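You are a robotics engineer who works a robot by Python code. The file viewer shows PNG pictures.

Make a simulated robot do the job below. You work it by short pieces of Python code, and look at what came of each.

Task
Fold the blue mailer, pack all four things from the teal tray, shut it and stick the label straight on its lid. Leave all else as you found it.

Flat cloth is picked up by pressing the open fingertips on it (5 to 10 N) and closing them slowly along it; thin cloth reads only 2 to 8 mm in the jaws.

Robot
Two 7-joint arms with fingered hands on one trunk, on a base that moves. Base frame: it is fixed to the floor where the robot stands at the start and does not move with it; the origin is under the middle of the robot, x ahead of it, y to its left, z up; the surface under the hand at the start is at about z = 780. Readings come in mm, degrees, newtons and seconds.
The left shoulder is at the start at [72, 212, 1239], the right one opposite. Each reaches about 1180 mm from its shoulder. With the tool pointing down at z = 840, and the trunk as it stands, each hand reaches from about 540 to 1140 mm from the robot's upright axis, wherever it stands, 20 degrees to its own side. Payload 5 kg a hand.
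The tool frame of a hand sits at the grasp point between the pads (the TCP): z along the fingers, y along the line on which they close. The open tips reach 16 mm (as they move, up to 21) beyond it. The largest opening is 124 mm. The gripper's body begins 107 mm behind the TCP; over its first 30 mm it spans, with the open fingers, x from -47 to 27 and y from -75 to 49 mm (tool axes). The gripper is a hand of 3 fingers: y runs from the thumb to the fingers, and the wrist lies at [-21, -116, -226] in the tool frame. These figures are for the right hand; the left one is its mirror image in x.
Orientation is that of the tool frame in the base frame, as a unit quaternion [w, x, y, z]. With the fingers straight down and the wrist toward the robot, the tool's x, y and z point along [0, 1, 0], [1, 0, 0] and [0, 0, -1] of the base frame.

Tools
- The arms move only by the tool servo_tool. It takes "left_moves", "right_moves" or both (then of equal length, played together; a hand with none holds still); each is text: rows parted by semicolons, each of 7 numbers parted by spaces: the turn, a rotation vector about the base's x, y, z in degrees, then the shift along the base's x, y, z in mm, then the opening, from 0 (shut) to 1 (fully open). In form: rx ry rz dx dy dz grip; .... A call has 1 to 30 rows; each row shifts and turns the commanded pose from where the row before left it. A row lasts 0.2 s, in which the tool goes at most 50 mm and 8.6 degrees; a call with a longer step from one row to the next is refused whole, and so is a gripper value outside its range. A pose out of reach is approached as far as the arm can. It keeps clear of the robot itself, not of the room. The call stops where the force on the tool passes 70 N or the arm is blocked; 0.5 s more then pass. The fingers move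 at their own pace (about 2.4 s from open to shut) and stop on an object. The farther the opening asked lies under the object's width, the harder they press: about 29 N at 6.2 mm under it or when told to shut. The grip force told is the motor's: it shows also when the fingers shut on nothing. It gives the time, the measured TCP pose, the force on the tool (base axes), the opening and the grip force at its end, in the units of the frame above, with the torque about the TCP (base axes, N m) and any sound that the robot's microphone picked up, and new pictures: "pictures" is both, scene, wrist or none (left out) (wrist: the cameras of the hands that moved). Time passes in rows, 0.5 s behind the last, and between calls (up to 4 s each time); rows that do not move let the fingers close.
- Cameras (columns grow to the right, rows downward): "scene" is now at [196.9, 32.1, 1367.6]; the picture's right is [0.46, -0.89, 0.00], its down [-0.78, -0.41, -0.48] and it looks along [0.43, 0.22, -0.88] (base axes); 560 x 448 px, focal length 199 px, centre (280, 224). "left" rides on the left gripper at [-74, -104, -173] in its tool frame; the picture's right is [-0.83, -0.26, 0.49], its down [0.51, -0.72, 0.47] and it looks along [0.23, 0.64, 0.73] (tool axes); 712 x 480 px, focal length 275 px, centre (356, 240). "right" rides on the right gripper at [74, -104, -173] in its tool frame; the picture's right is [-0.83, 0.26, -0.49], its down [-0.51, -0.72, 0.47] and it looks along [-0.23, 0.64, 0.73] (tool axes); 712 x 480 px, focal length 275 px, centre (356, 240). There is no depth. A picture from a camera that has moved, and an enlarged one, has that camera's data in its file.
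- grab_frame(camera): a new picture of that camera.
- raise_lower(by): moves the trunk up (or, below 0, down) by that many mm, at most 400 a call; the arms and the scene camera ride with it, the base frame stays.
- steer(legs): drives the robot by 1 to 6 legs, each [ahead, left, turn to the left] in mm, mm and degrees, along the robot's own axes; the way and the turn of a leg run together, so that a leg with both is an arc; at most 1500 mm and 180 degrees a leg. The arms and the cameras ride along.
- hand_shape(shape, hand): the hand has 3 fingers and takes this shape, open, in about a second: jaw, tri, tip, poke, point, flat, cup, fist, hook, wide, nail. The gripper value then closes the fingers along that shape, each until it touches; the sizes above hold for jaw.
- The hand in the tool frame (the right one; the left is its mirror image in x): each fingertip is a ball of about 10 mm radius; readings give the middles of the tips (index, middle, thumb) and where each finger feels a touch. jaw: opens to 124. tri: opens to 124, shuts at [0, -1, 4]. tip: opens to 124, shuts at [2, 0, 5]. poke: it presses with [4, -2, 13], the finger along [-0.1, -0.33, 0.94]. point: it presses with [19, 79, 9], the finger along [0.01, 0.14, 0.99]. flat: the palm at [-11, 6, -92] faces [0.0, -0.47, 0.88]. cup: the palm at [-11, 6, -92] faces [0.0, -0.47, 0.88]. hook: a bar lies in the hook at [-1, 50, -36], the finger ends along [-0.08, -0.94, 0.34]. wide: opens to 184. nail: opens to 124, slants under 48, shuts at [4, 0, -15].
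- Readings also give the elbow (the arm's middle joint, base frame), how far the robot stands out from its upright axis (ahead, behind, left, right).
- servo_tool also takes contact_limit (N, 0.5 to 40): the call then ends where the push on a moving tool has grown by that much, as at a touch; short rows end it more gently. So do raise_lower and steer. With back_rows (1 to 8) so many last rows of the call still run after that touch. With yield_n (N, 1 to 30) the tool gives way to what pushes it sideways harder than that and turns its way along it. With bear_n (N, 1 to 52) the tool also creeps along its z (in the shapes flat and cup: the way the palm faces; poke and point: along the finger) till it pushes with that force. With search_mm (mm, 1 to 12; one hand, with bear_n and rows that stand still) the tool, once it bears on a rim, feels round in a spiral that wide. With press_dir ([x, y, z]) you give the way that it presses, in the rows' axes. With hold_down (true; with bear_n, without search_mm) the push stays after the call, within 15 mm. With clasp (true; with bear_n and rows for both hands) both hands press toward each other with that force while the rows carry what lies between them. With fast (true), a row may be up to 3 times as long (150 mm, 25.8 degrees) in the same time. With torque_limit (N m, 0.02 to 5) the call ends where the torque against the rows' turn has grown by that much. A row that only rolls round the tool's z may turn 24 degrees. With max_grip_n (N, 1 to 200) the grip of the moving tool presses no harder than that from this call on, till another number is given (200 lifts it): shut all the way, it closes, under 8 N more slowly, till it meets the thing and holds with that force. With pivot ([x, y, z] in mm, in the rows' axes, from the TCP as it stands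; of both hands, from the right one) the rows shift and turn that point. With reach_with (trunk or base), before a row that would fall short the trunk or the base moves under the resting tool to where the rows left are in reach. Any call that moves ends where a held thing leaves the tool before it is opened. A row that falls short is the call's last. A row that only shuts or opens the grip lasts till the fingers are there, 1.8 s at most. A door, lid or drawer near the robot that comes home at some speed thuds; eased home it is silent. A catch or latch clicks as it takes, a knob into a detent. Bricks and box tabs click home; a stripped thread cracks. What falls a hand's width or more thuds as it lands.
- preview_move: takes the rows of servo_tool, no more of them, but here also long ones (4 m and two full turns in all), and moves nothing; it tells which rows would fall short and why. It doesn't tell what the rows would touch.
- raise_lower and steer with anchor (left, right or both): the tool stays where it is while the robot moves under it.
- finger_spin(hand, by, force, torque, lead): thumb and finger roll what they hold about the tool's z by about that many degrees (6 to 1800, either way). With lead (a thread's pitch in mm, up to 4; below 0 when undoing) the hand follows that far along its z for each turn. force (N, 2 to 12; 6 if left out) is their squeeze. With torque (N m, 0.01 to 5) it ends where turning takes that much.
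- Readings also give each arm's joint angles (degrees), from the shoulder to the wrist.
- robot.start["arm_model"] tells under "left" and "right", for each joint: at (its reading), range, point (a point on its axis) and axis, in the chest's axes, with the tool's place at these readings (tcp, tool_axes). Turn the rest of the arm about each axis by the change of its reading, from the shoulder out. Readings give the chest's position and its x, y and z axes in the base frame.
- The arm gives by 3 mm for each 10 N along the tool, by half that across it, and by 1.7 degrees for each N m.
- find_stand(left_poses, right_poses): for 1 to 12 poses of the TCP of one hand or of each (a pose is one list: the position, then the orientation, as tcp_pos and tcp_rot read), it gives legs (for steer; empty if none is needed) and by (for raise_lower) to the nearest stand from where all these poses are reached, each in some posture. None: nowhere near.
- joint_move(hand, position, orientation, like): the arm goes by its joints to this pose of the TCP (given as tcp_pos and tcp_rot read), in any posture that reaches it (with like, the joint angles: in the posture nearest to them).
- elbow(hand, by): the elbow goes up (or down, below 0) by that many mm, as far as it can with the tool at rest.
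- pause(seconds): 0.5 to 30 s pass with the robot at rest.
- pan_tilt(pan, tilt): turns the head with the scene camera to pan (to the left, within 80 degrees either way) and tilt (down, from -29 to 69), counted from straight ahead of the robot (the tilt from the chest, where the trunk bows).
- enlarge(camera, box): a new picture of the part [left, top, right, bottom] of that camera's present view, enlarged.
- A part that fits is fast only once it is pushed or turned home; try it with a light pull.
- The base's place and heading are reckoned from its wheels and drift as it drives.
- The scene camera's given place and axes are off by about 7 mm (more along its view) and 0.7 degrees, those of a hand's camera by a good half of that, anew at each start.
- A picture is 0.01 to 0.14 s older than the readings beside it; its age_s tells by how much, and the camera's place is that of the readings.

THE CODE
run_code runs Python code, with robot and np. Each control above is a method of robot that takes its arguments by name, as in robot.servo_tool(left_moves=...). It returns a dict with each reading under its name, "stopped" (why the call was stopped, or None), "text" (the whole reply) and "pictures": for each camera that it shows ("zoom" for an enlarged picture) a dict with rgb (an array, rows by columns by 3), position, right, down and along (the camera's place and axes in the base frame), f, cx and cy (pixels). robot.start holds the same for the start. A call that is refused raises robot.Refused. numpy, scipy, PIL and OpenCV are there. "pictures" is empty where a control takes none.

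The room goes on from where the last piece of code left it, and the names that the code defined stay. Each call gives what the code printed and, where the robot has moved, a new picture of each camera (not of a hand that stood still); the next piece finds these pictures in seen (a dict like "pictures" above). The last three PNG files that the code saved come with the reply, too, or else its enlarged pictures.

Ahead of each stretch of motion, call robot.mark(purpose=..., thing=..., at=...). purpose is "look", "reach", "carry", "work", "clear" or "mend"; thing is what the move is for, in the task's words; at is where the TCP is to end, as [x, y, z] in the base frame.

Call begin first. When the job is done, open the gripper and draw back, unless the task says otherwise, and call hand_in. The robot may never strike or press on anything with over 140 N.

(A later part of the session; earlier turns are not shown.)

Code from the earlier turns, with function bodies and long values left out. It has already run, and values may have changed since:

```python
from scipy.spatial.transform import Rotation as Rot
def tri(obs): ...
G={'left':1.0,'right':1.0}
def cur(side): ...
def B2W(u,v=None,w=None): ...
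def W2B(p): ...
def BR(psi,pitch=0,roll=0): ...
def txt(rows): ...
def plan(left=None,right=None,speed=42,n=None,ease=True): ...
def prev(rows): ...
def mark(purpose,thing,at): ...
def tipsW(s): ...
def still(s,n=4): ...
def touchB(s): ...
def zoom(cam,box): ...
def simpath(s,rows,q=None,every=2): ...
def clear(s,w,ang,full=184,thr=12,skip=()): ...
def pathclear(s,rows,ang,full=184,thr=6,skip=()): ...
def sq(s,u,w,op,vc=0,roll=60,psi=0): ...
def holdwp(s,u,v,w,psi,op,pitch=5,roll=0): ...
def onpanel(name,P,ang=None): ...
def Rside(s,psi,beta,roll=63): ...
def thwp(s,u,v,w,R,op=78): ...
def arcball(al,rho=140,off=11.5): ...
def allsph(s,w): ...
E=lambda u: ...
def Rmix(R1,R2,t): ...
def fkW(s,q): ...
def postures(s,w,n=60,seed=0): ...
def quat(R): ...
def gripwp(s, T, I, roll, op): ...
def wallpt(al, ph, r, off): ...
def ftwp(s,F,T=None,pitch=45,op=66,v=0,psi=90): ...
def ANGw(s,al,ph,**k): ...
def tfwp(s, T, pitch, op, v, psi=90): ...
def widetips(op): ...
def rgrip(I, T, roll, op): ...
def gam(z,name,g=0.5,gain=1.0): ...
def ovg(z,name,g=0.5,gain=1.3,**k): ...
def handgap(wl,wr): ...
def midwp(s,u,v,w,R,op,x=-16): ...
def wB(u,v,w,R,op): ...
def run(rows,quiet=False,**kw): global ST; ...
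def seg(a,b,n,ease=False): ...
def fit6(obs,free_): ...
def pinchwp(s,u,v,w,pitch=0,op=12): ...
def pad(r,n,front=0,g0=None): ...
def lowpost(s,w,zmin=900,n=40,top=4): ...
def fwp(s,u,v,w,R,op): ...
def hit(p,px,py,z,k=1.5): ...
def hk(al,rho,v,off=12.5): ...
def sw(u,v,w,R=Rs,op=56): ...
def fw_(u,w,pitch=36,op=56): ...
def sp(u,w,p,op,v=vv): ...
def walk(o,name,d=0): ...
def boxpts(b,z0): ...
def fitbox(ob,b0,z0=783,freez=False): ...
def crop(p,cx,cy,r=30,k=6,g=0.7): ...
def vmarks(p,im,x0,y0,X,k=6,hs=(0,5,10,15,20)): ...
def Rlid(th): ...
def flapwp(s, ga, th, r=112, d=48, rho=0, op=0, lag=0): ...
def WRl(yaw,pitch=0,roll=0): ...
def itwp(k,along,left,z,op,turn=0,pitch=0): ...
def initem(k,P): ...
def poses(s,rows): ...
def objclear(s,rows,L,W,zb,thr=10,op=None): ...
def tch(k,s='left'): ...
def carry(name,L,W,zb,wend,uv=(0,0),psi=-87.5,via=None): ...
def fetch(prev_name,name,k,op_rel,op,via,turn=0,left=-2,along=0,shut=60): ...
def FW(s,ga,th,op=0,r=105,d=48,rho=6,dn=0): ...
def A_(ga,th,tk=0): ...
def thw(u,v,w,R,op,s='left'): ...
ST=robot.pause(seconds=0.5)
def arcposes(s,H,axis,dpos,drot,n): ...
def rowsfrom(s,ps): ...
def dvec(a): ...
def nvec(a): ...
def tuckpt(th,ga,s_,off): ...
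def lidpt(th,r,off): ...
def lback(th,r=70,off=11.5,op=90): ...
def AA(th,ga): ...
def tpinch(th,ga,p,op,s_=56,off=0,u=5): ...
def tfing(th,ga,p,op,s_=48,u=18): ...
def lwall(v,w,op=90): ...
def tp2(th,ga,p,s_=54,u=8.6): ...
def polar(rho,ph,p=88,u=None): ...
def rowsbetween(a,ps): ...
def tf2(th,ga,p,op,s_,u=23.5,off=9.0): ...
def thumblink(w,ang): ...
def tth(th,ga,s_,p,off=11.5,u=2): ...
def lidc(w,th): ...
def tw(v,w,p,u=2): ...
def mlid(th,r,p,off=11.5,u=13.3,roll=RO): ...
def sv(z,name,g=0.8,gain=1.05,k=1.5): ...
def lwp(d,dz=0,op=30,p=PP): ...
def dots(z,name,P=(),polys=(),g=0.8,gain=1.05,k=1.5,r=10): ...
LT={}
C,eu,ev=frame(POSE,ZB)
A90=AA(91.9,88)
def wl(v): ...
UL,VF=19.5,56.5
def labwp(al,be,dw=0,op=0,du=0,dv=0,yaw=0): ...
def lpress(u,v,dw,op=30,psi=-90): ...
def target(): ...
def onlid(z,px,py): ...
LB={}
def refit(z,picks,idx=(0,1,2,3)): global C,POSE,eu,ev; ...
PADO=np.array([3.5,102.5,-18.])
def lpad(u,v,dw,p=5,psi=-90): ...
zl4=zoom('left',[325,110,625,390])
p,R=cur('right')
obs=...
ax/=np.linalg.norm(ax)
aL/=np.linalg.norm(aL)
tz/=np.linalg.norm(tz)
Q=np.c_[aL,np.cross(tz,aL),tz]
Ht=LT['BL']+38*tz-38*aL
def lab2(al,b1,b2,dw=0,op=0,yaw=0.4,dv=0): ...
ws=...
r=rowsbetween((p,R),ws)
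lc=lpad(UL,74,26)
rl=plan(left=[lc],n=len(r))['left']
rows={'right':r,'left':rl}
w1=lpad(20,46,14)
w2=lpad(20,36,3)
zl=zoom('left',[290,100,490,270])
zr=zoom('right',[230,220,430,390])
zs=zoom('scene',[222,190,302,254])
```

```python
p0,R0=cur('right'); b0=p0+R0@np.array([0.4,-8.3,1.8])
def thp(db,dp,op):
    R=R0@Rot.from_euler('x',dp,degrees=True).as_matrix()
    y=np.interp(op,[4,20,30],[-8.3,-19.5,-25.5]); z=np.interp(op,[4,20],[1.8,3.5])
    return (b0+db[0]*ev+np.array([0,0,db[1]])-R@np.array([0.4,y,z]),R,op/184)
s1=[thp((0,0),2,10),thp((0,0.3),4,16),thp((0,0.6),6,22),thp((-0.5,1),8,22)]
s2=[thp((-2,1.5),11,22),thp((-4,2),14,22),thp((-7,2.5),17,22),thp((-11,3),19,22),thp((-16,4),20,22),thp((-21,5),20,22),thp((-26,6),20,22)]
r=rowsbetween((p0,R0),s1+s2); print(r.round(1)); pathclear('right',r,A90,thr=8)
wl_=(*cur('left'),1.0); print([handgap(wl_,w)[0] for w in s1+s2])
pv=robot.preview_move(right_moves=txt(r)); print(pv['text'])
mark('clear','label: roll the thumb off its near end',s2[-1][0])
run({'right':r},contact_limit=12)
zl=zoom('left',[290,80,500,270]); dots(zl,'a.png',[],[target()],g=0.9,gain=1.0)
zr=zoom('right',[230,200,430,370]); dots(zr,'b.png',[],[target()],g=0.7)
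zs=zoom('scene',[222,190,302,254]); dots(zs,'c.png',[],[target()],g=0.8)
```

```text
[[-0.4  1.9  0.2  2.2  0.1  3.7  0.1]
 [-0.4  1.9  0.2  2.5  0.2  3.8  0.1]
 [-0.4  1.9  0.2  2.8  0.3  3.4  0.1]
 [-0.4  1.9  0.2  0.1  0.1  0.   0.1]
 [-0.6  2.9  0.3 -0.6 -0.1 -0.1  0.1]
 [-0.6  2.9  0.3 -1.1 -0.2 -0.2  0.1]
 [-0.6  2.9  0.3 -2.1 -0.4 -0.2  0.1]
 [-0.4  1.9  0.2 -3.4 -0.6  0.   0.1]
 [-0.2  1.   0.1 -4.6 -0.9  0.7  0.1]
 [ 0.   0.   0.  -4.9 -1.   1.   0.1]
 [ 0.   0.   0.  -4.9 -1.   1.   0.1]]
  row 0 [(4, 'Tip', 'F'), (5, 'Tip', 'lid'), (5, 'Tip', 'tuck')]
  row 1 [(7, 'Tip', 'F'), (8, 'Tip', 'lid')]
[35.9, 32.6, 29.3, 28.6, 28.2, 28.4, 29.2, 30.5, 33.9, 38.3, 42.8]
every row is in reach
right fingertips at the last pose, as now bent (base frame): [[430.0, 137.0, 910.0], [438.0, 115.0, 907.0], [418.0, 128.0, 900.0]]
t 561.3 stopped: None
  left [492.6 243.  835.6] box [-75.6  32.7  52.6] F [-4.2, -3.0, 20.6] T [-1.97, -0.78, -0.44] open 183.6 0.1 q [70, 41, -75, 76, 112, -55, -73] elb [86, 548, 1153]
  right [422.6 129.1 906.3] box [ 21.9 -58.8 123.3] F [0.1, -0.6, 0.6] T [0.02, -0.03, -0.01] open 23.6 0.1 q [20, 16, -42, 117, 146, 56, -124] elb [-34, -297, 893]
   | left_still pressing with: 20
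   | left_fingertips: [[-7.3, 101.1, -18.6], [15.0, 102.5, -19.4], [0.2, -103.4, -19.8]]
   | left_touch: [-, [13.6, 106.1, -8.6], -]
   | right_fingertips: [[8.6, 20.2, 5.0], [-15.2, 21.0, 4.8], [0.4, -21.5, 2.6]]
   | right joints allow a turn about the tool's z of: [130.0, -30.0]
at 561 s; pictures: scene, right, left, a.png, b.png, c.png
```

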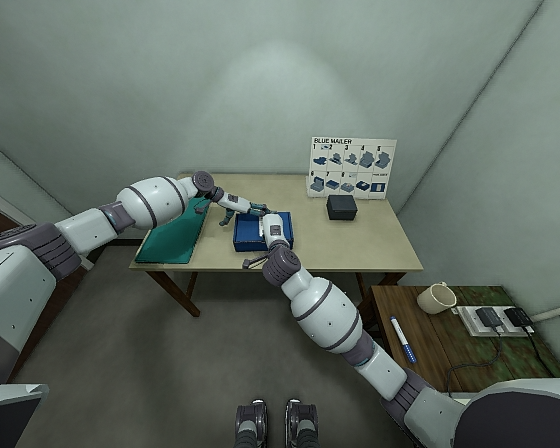

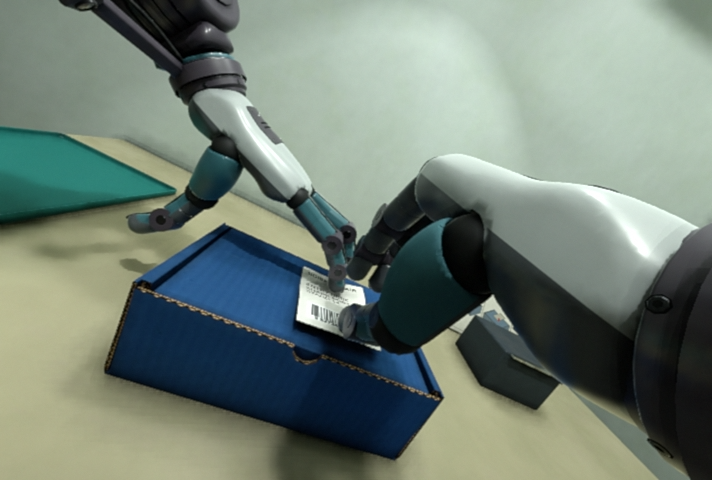

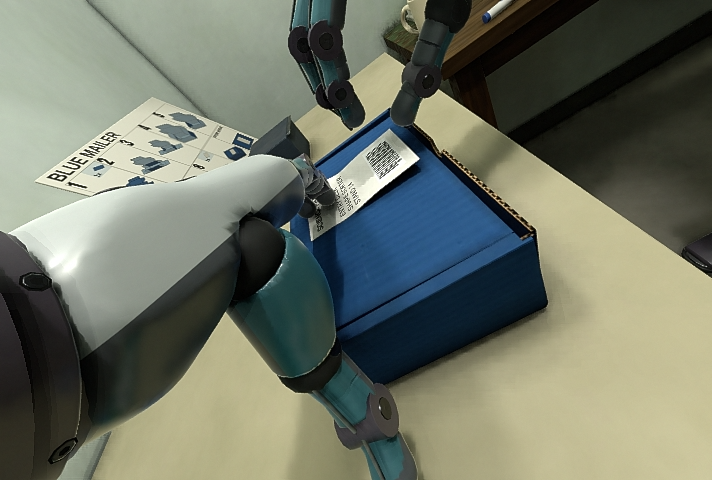

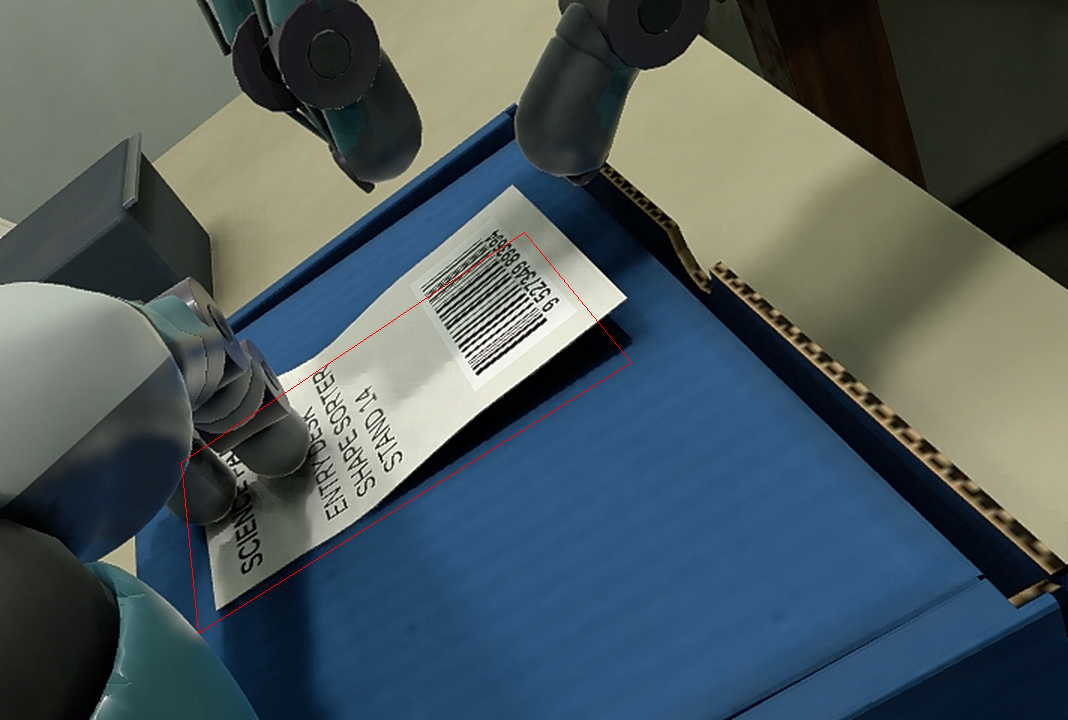

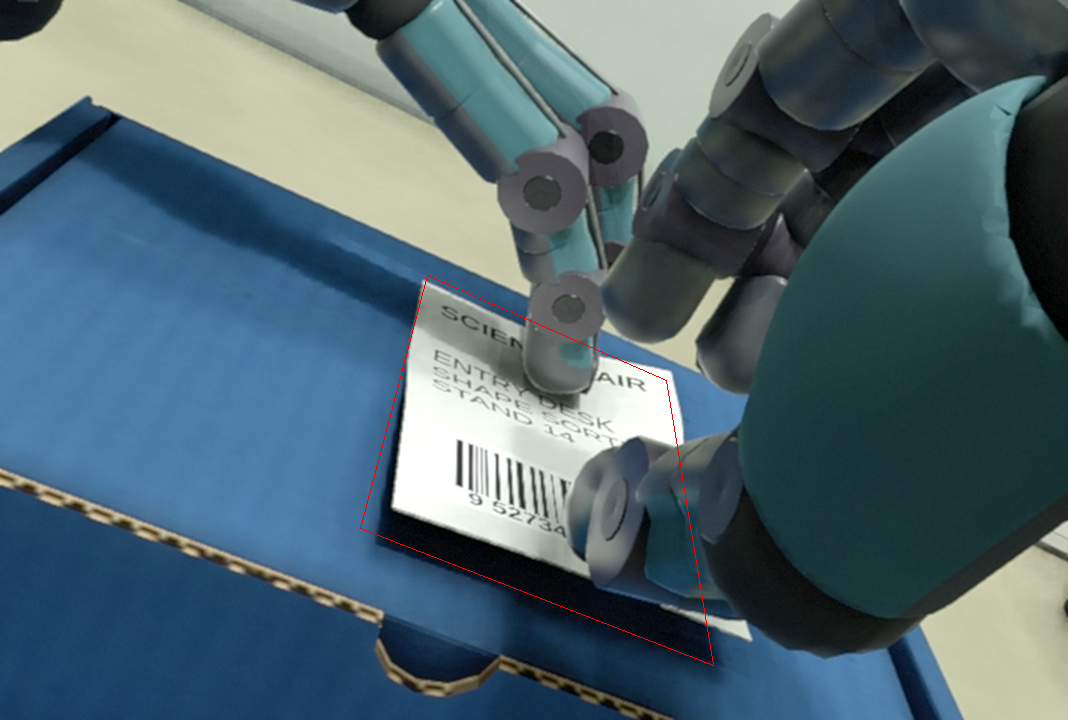

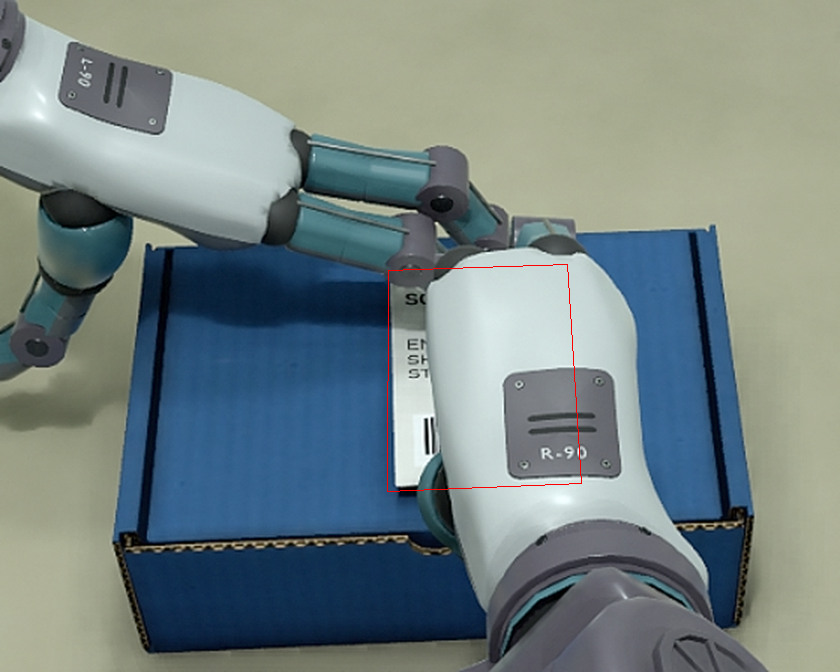

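```python
refit(zs,[(146,539),(721,519),(173,250),(696,230)])
obs={'TL':[(zl,218/1.5,609/1.5),(zr,422/1.5,283/1.5)],
     'BL':[(zl,627/1.5,297/1.5),(zr,391/1.5,509/1.5),(zs,396/1.5,487/1.5)],
     'BR':[(zl,513/1.5,185/1.5),(zr,752/1.5,641/1.5)]}
for k,o in obs.items():
    X,e=tri(o); LB[k]=W2B(X); print(k,LB[k].round(1),np.round(e,1))
d=LB['TL']-LB['BL']; print('left edge',np.degrees(np.arctan2(-d[0],d[1])).round(2)); d=LB['BR']-LB['BL']; print('near edge',np.degrees(np.arctan2(d[1],d[0])).round(2))
print('TR',onlid(zr,672,370).round(1),'TL',onlid(zr,422,283).round(1),onlid(zl,218,609).round(1))
zr5=zoom('right',[285,255,375,330]); sv(zr5,'a.png',0.8)
zl5=zoom('left',[295,190,365,250]); sv(zl5,'b.png',0.7)
```

```text
POSE [473.37 160.79  11.44] res [ 0.  -1.3  0.5  0.1  1.2 -0.3 -1.7  1.5]
TL [-20.5  50.5  79.2] [1.1 1.1]
BL [-15.9 -61.   84.3] [0.9 1.3 0.7]
BR [ 58.8 -58.5  84.8] [0.4 0.4]
left edge 2.35
near edge 1.9
TR [59.  67.9 77.6] TL [-20.7  52.8  77.1] [-15.5  52.9  77.1]
at 561 s; pictures: a.png, b.png
```

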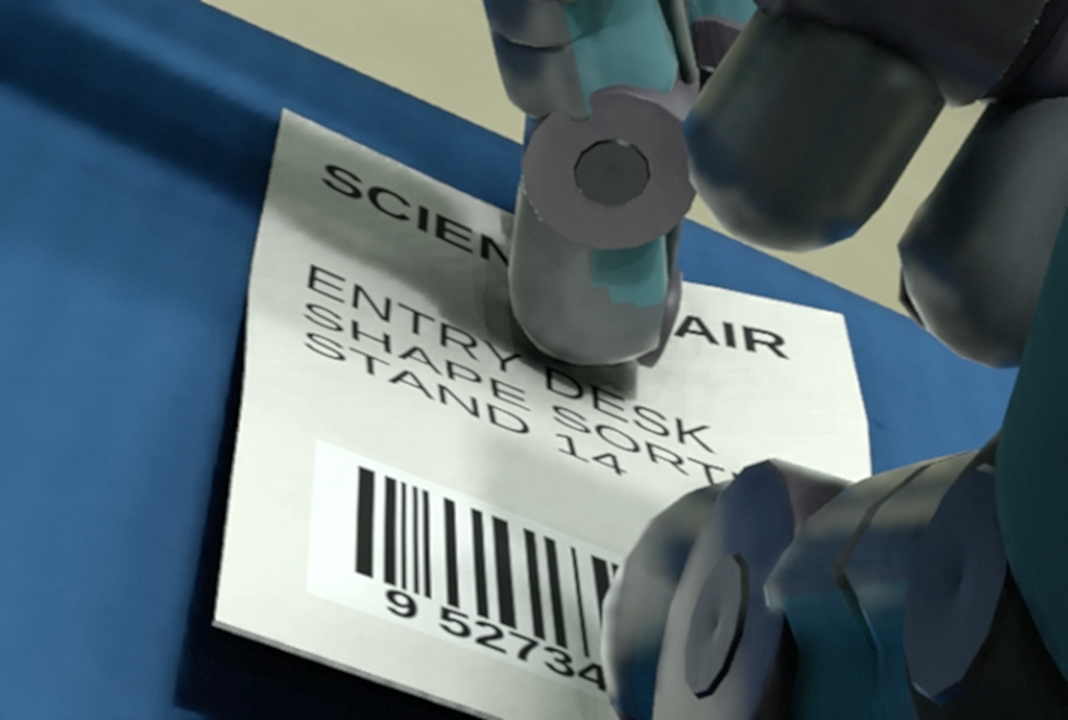

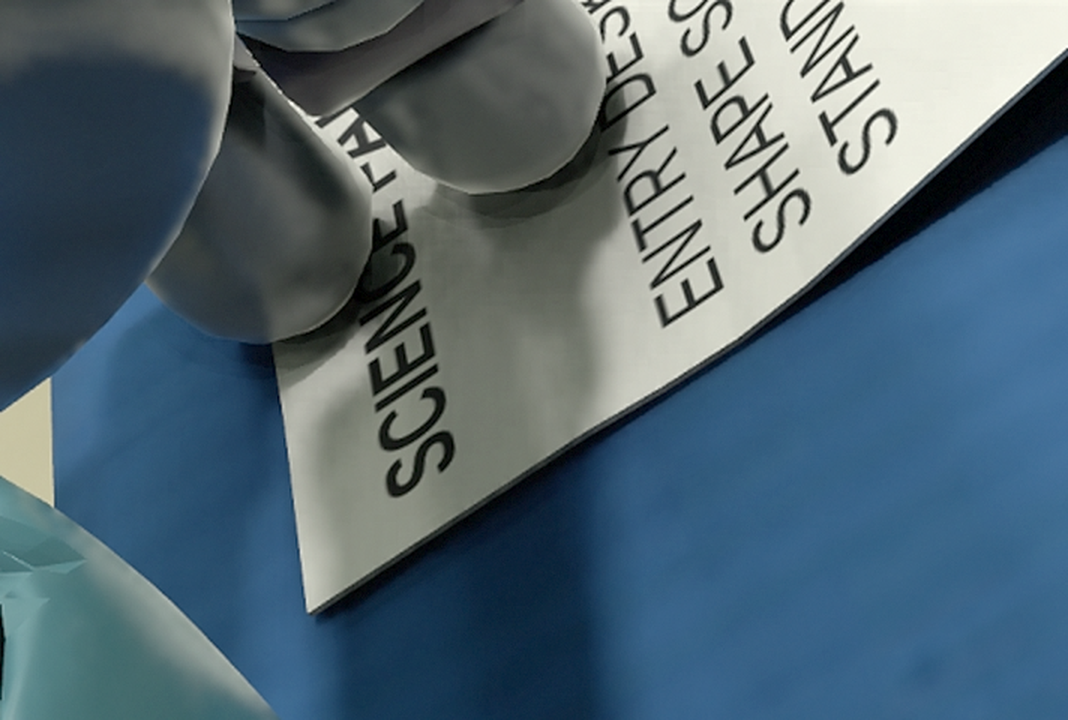

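```python
p0,R0=cur('right')
print('pitch',np.degrees(np.arccos(-R0[2,2])).round(1))
def rth(u,v,dw,op=12,R=R0):
    return (B2W(u,v,wl(v)+dw+12)-R@np.array([0,-(op/2+10.5),3]),R,op/184)
w1=rth(21,-58,19); w2=rth(21,-47,11); w3=rth(21,-47,3)
rows=plan(right=[w1,w2,w3],speed=10)
wl_=(*cur('left'),1.0); print(handgap(wl_,w2),handgap(wl_,rth(21,-47,0)),clear('right',rth(21,-47,0),A90,thr=10))
prev(rows)
mark('work','label: press its near end onto the lid',rth(21,-47,0)[0])
run(rows,quiet=True)
if not ST['stopped']: run(still('right',5),bear_n=12,hold_down=True,press_dir=[0,0,-1])
touchB('right'); touchB('left')
zl=zoom('left',[290,110,490,270]); sv(zl,'a.png',0.8,1.0)
zr=zoom('right',[250,225,420,370]); sv(zr,'b.png',0.7)
```

```text
pitch 36.7
(19.2, 'Ipip', 'Idip') (18.2, 'Ipip', 'Idip') [(-2, 'Tip', 'lid'), (-1, 'Tip', 'tuck'), (0, 'Tip', 'F'), (2, 'Ttip', 'lid')]
6 rows: every row is in reach
right fingertips at the last pose, as now bent (base frame): [[461.0, 141.0, 893.0], [467.0, 119.0, 891.0], [428.0, 129.0, 869.0]]
t 564.5 stopped: None
  left [492.1 243.  835.9] box [-76.9  34.7  52.9] F [-2.8, -1.3, 20.1] T [-1.96, -0.71, -0.25] open 183.9 0.0 q [70, 41, -75, 76, 112, -55, -73] elb [86, 547, 1150]
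  right [443.3 130.3 879.6] box [ 23.9 -35.5  96.6] F [-0.6, -0.3, 11.8] T [0.04, 0.09, 0.0] open 11.4 0.0 q [21, 15, -41, 112, 145, 52, -122] elb [-31, -291, 894]
   | left_mean force: [-2.93, -1.62, 19.71]
   | left_still pressing with: 20
   | left_fingertips: [[-7.3, 101.1, -18.6], [16.8, 101.9, -18.1], [0.2, -103.4, -19.8]]
   | left_touch: [-, [14.1, 106.5, -8.3], -]
   | right_mean force: [-1.9, -0.82, 7.76]
   | right_still pressing with: 12
   | right_fingertips: [[9.2, 15.6, 4.3], [-16.0, 16.1, 4.9], [1.5, -12.3, 2.6]]
   | right_touch: [-, -, [5.1, -15.6, 16.5]]
   | right joints allow a turn about the tool's z of: [150.0, -120.0]
right touch [None, None, [5.1, -15.6, 16.5]]
   -> [ 16.6 -38.3  74.7]
left touch [None, [14.1, 106.5, -8.3], None]
   -> [27.4 47.6 76.8]
at 564 s; pictures: scene, right, a.png, b.png
```

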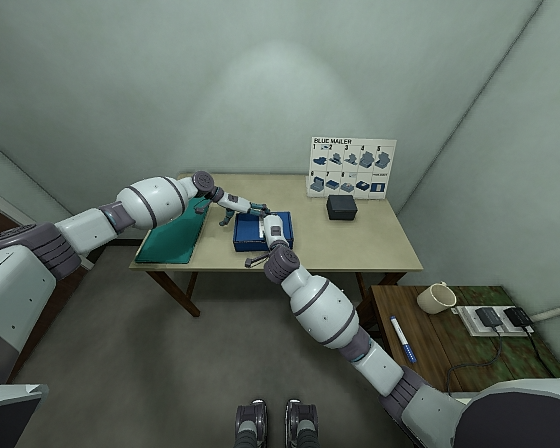

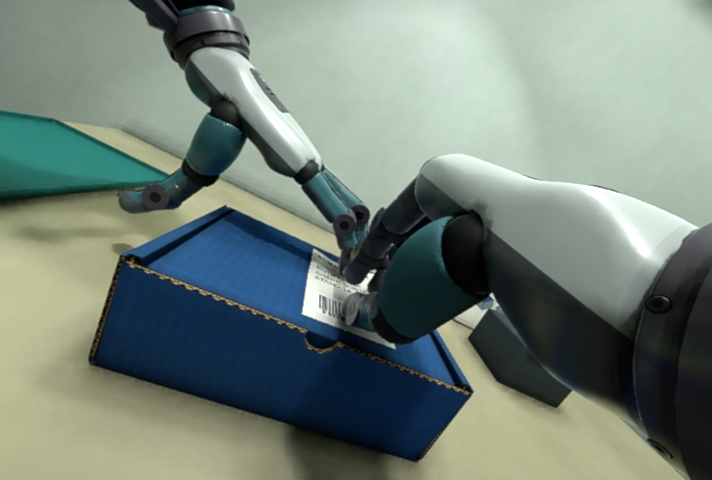

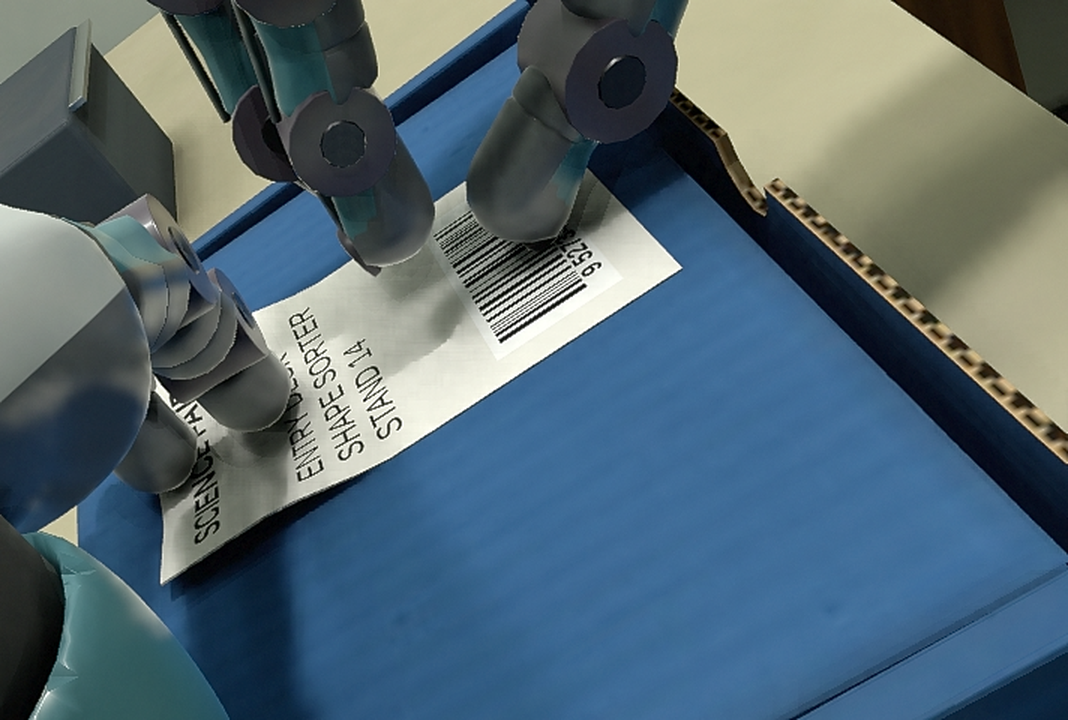

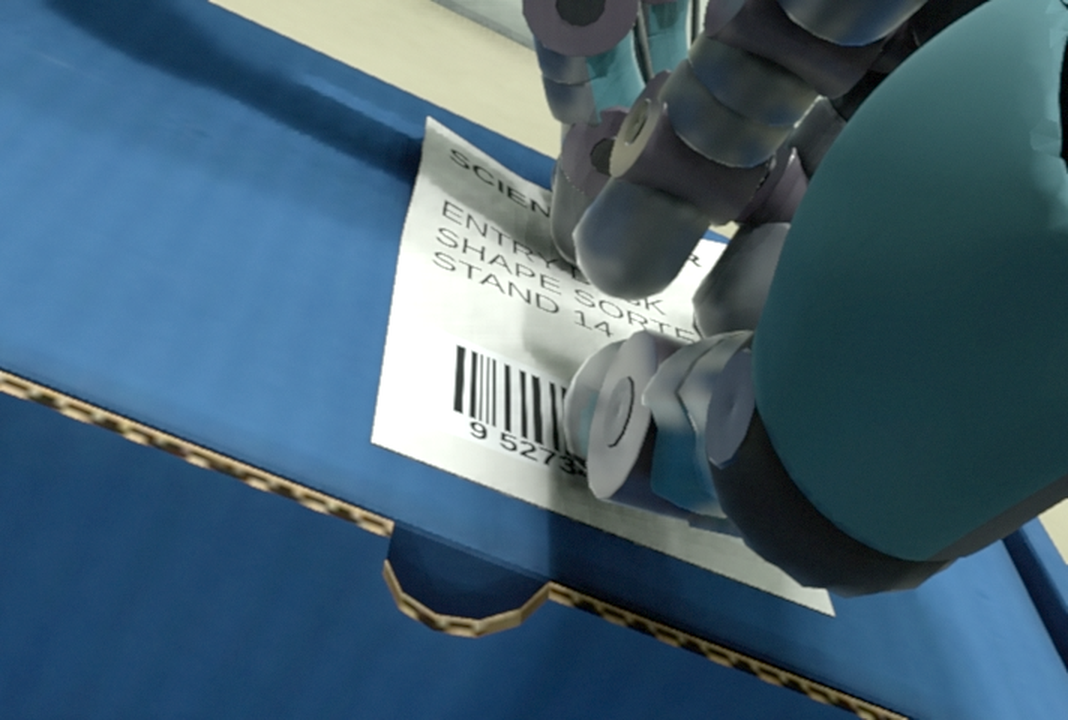

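```python
def lpad(u,v,dw,p=9,psi=-90,roll=3.5):
    R=BR(psi,p,roll); return (B2W(u,v,wl(v)+dw+10)-R@PADO,R,1.0)
w1=lpad(20,33,13); w2=lpad(-4,30,12)
rows=plan(left=[w1,w2],speed=12); pathclear('left',rows['left'],A90,thr=3)
print(handgap(w2,(*cur('right'),12/184)))
mark('work','label: press its far corners onto the lid',lpad(-4,30,0)[0])
run(rows)
print([W2B(t).round(1) for t in tipsW('left')])
zl=zoom('left',[285,110,485,270]); sv(zl,'a.png',0.8,1.0)
zr=zoom('right',[280,235,400,325]); sv(zr,'b.png',0.8,1.0)
zs=zoom('scene',[245,200,290,236]); sv(zs,'c.png',0.8,1.0)
```

```text
(18.8, 'Idip', 'Idip')
t 566.0 stopped: None
  left [480.3 269.3 841. ] box [-105.    28.3   58. ] F [-0.1, -1.1, 7.6] T [-0.76, -0.26, 0.03] open 183.4 0.2 q [70, 45, -75, 80, 110, -53, -71] elb [64, 569, 1161]
  right [446.5 131.8 882.5] box [ 23.1 -32.1  99.5] F [3.2, 0.2, 12.8] T [0.08, 0.02, -0.05] open 12.5 0.0 q [21, 15, -41, 112, 145, 52, -122] elb [-29, -289, 894]
   | left_fingertips: [[-7.3, 101.1, -18.6], [14.9, 99.3, -17.1], [0.2, -103.4, -19.8]]
   | left_touch: [-, [9.8, 102.6, -7.1], -]
   | right_still pressing with: 12
   | right_fingertips: [[9.2, 15.6, 4.3], [-16.0, 16.1, 4.9], [0.0, -17.2, 3.7]]
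   | right_touch: [-, -, [4.7, -21.6, 15.7]]
   | left joints allow a turn about the tool's z of: [130.0, -210.0]
[array([-6.7, 21.3, 88.2]), array([-8.6, 43.5, 87.4]), array([-210. ,   26.5,   65.3])]
at 566 s; pictures: scene, right, left, a.png, b.png, c.png
```

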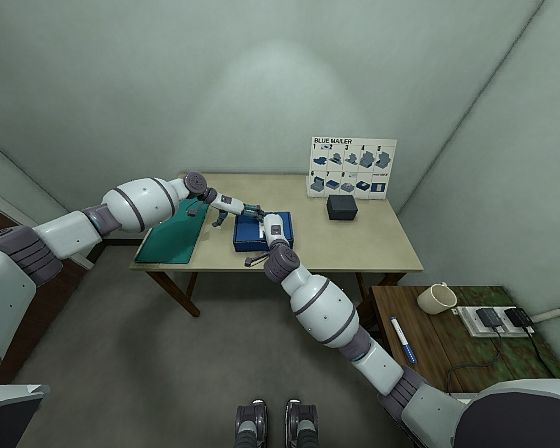

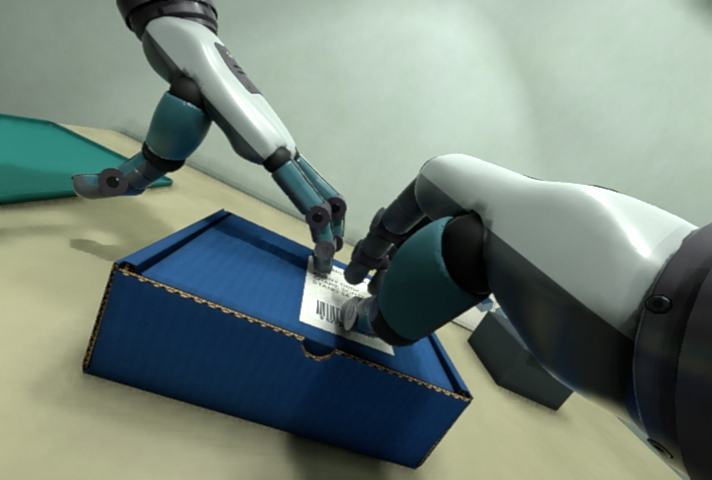

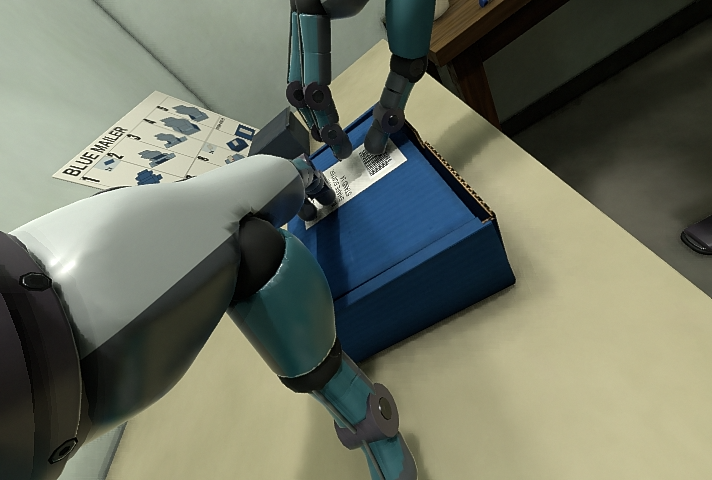

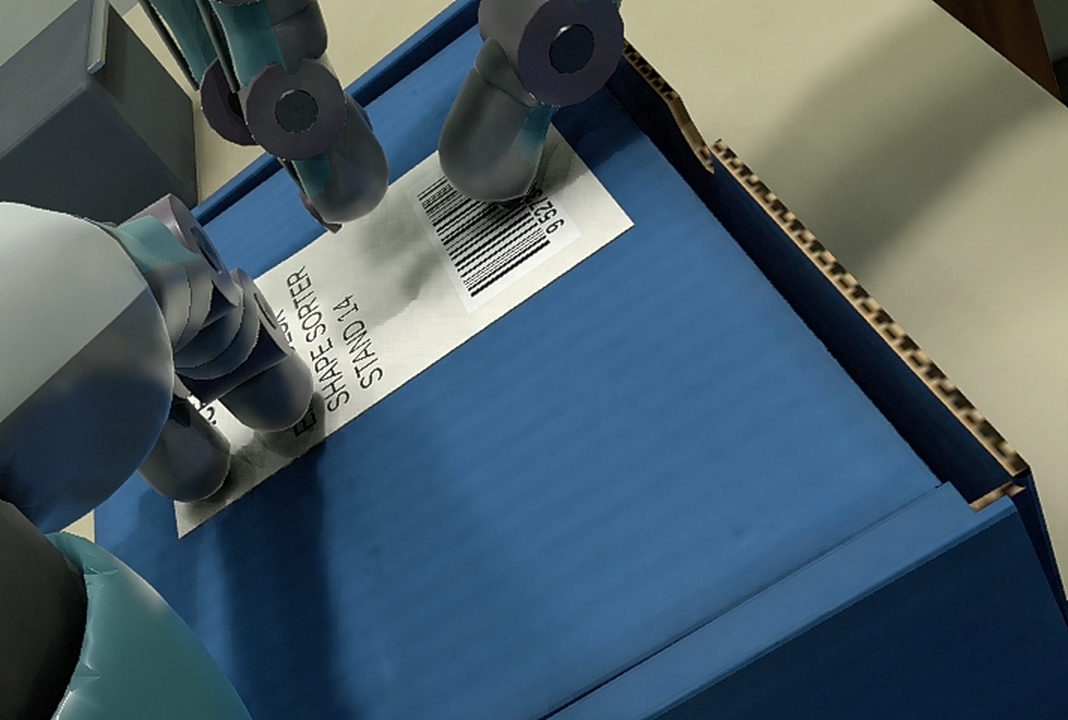

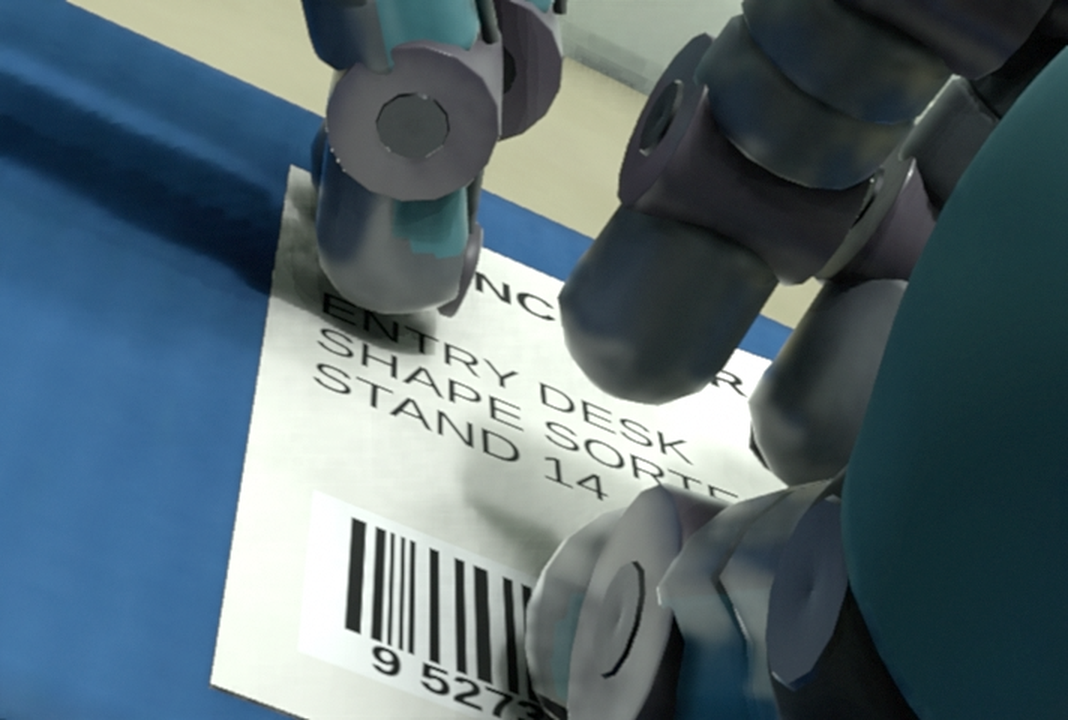

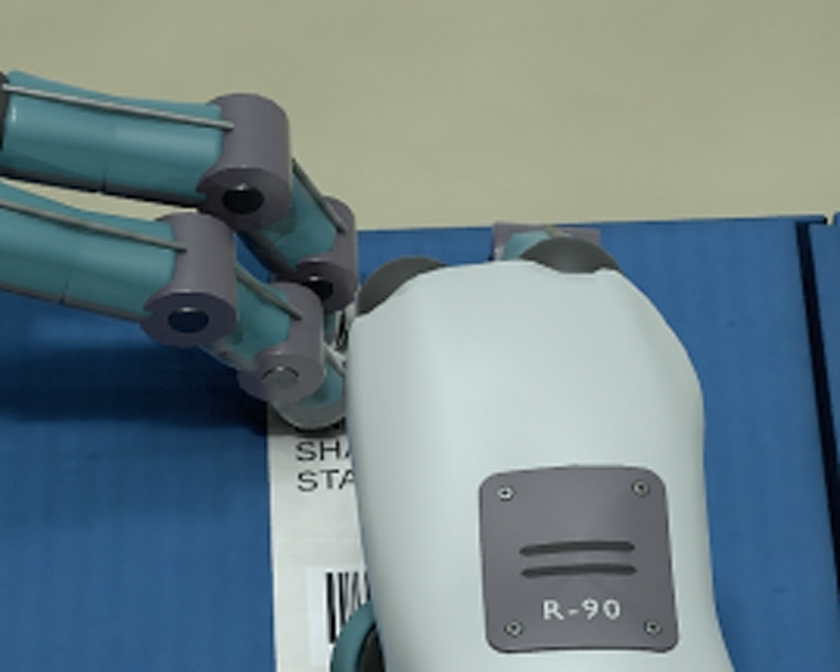

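```python
pl,Rl=cur('left'); wr=(*cur('right'),12/184)
print([handgap((pl+d*eu,Rl,1.0),wr) for d in (0,20,40,56)], clear('left',(pl+56*eu,Rl,1.0),A90,thr=15))
mark('work','label: smooth it onto the lid',pl+56*eu)
r=np.array([np.r_[0,0,0,d*eu,1.0] for d in (7,11,12,12,9,5)])
run({'left':r},bear_n=9,hold_down=True,press_dir=[0,0,-1])
touchB('left'); touchB('right')
zl=zoom('left',[285,110,485,290]); sv(zl,'a.png',0.8,1.0)
zr=zoom('right',[280,235,420,365]); sv(zr,'b.png',0.8,1.0)
```

```text
[(22.3, 'Idip', 'Idip'), (12.8, 'Idip', 'Idip'), (3.5, 'Ipip', 'Idip'), (3.6, 'Ipip', 'Idip')] [(3, 'Itip', 'lid'), (3, 'Mtip', 'lid'), (14, 'Tip', 'oL'), (14, 'Tip', 'sL')]
t 567.7 stopped: None
  left [491.3 215.7 839.5] box [-50.3  28.5  56.5] F [-1.0, 4.4, 6.1] T [-0.71, -0.24, -0.02] open 183.5 0.1 q [70, 41, -76, 80, 106, -51, -66] elb [85, 545, 1152]
  right [446.9 132.3 883. ] box [ 22.7 -31.6 100. ] F [3.4, -0.2, 13.7] T [0.08, 0.01, -0.03] open 13.0 0.0 q [21, 15, -41, 112, 145, 53, -122] elb [-26, -291, 892]
   | left_still pressing with: 9
   | left_fingertips: [[-7.3, 101.1, -18.6], [15.1, 102.4, -17.9], [-0.1, -104.2, -20.0]]
   | left_touch: [-, [9.7, 107.0, -8.3], [1.0, -69.6, -29.1]]
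   | right_still pressing with: 12
   | right_fingertips: [[9.2, 15.6, 4.3], [-16.0, 16.1, 4.9], [0.0, -17.6, 3.6]]
   | right_touch: [-, -, [4.9, -20.7, 15.6]]
   | left joints allow a turn about the tool's z of: [130.0, -210.0]
left touch [None, [9.7, 107.0, -8.3], [1.0, -69.6, -29.1]]
   -> [54.8 38.9 77.9]
   -> [-122.8   27.4   77.1]
right touch [None, None, [4.9, -20.7, 15.6]]
   -> [ 15.4 -39.   75.7]
at 568 s; pictures: scene, left, a.png, b.png
```

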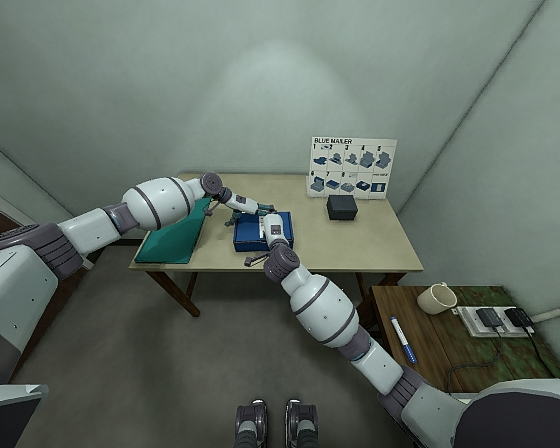

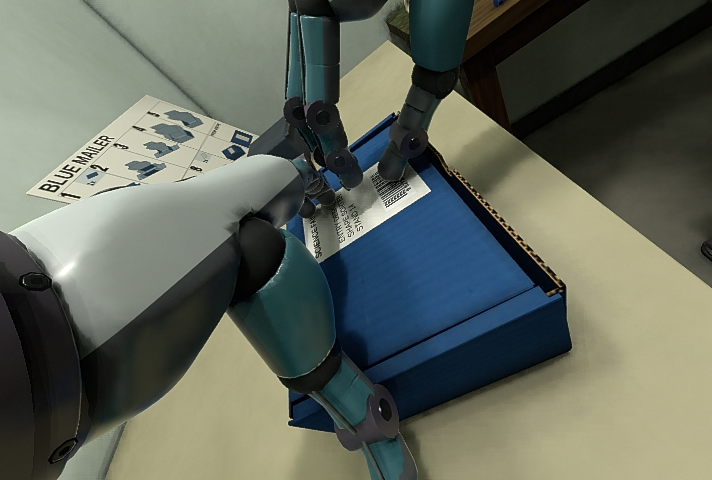

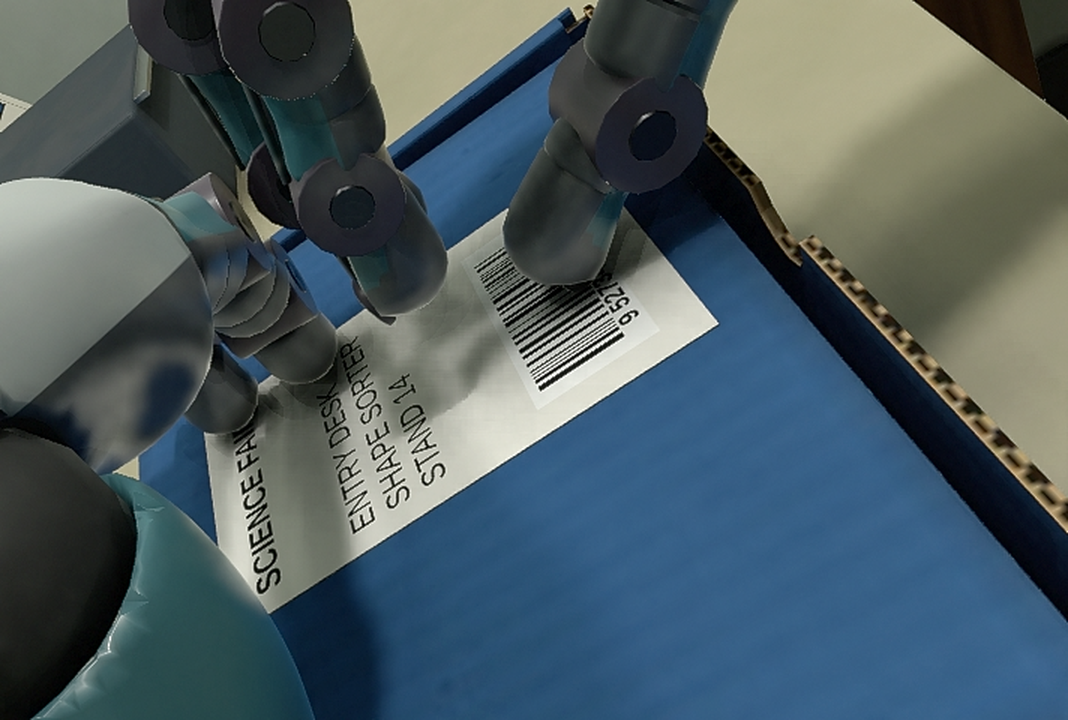

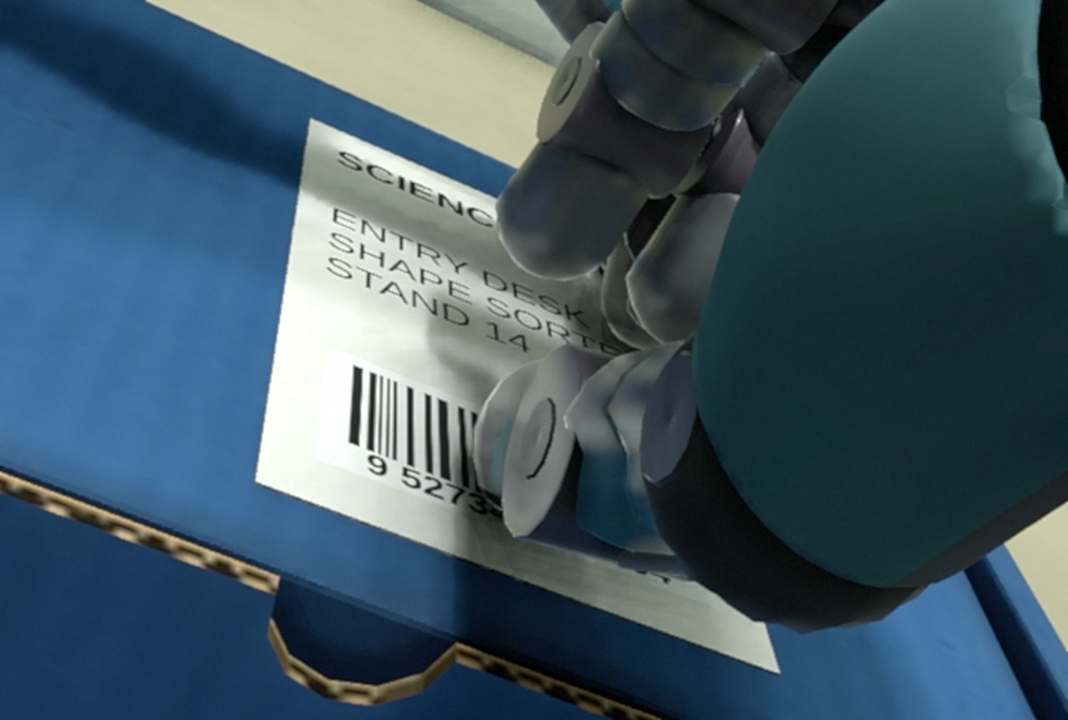

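```python
X,e=tri([(zl,654/1.5,135/1.5),(zr,540/1.5,437/1.5)]); print(W2B(X).round(1),e)
obs={'TL':[(zl,270/1.5,612/1.5),(zr,310/1.5,118/1.5)],'BL':[(zl,718/1.5,324/1.5),(zr,255/1.5,482/1.5)]}
for k,o in obs.items():
    X,e=tri(o); LB[k]=W2B(X); print(k,LB[k].round(1),np.round(e,1),'lid',round(wl(LB[k][1]),1))
```

```text
[ 10.6 -68.3  99.3] [np.float64(0.2149685823566357), np.float64(0.21496858235661415)]
TL [-21.1  40.5  82.2] [0.6 0.6] lid 76.7
BL [-15.2 -59.9  74.8] [0.6 0.6] lid 73.4
at 568 s; pictures: none, as the robot has not moved
```

```python
p0,R0=cur('right')
mark('work','label: smooth it onto the lid',p0+34*eu-9*ev)
r=np.array([np.r_[0,0,0,a*eu+b*ev,G['right']] for a,b in ((-8,-4),(-10,-3),(-4,-2),(7,0),(13,0),(14,0),(13,0),(9,0))])
run({'right':r},bear_n=9,press_dir=[0,0,-1])
touchB('right')
p0,R0=cur('right')
ra=(p0+[0,0,30]-5*ev,R0,20/184); rb=(np.array([395,-40,985.]),WRl(22,56,10),110/184)
rowsR=plan(right=[ra,rb],speed=34); prev(rowsR); simpath('right',rowsR['right'],every=2)
zl=zoom('left',[285,110,485,290]); sv(zl,'a.png',0.8,1.0)
zr=zoom('right',[240,225,420,375]); sv(zr,'b.png',0.8,1.0)
```

```text
t 569.8 stopped: None
  left [491.4 215.6 838.8] box [-50.1  28.5  55.8] F [-2.4, 3.1, 10.5] T [-0.62, -0.22, -0.01] open 183.7 0.2 q [70, 41, -76, 80, 106, -51, -66] elb [88, 544, 1149]
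  right [442.4  98.5 883.9] box [ 54.9 -42.7 100.9] F [-0.4, 2.0, 6.5] T [0.06, 0.09, -0.02] open 13.0 0.0 q [20, 19, -40, 115, 148, 52, -121] elb [-33, -328, 902]
   | left_still pressing with: 9
   | left_fingertips: [[-8.5, 100.6, -19.5], [15.9, 103.3, -18.3], [-0.9, -103.2, -20.5]]
   | left_touch: [-, [10.5, 108.9, -8.1], [0.4, -68.3, -28.9]]
   | right_fingertips: [[9.2, 15.6, 4.3], [-16.0, 16.1, 4.9], [-0.6, -19.1, 4.4]]
   | right_touch: [-, -, [3.8, -23.9, 17.6]]
   | right joints allow a turn about the tool's z of: [150.0, -120.0]
right touch [None, None, [3.8, -23.9, 17.6]]
   -> [ 48.3 -51.6  73.1]
10 rows: every row is in reach
right fingertips at the last pose, as now bent (base frame): [[402.0, -30.0, 992.0], [415.0, -51.0, 990.0], [388.0, -46.0, 963.0]]
0 [21, 20, -41, 117, 149, 55, -123] 0.0 elb [-27, -329, 903] wr [224, 19, 1013]
2 [19, 25, -39, 122, 150, 49, -121] 0.0 elb [-39, -374, 915] wr [212, -25, 1022]
4 [15, 31, -35, 125, 149, 40, -118] 0.0 elb [-63, -422, 932] wr [201, -78, 1019]
6 [9, 35, -29, 127, 147, 29, -115] 0.0 elb [-96, -458, 948] wr [194, -130, 1015]
8 [3, 36, -21, 127, 146, 19, -113] 0.0 elb [-130, -478, 959] wr [190, -176, 1012]
9 [2, 36, -19, 128, 146, 16, -112] 0.0 elb [-139, -481, 961] wr [190, -188, 1011]
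at 570 s; pictures: scene, right, a.png, b.png
```

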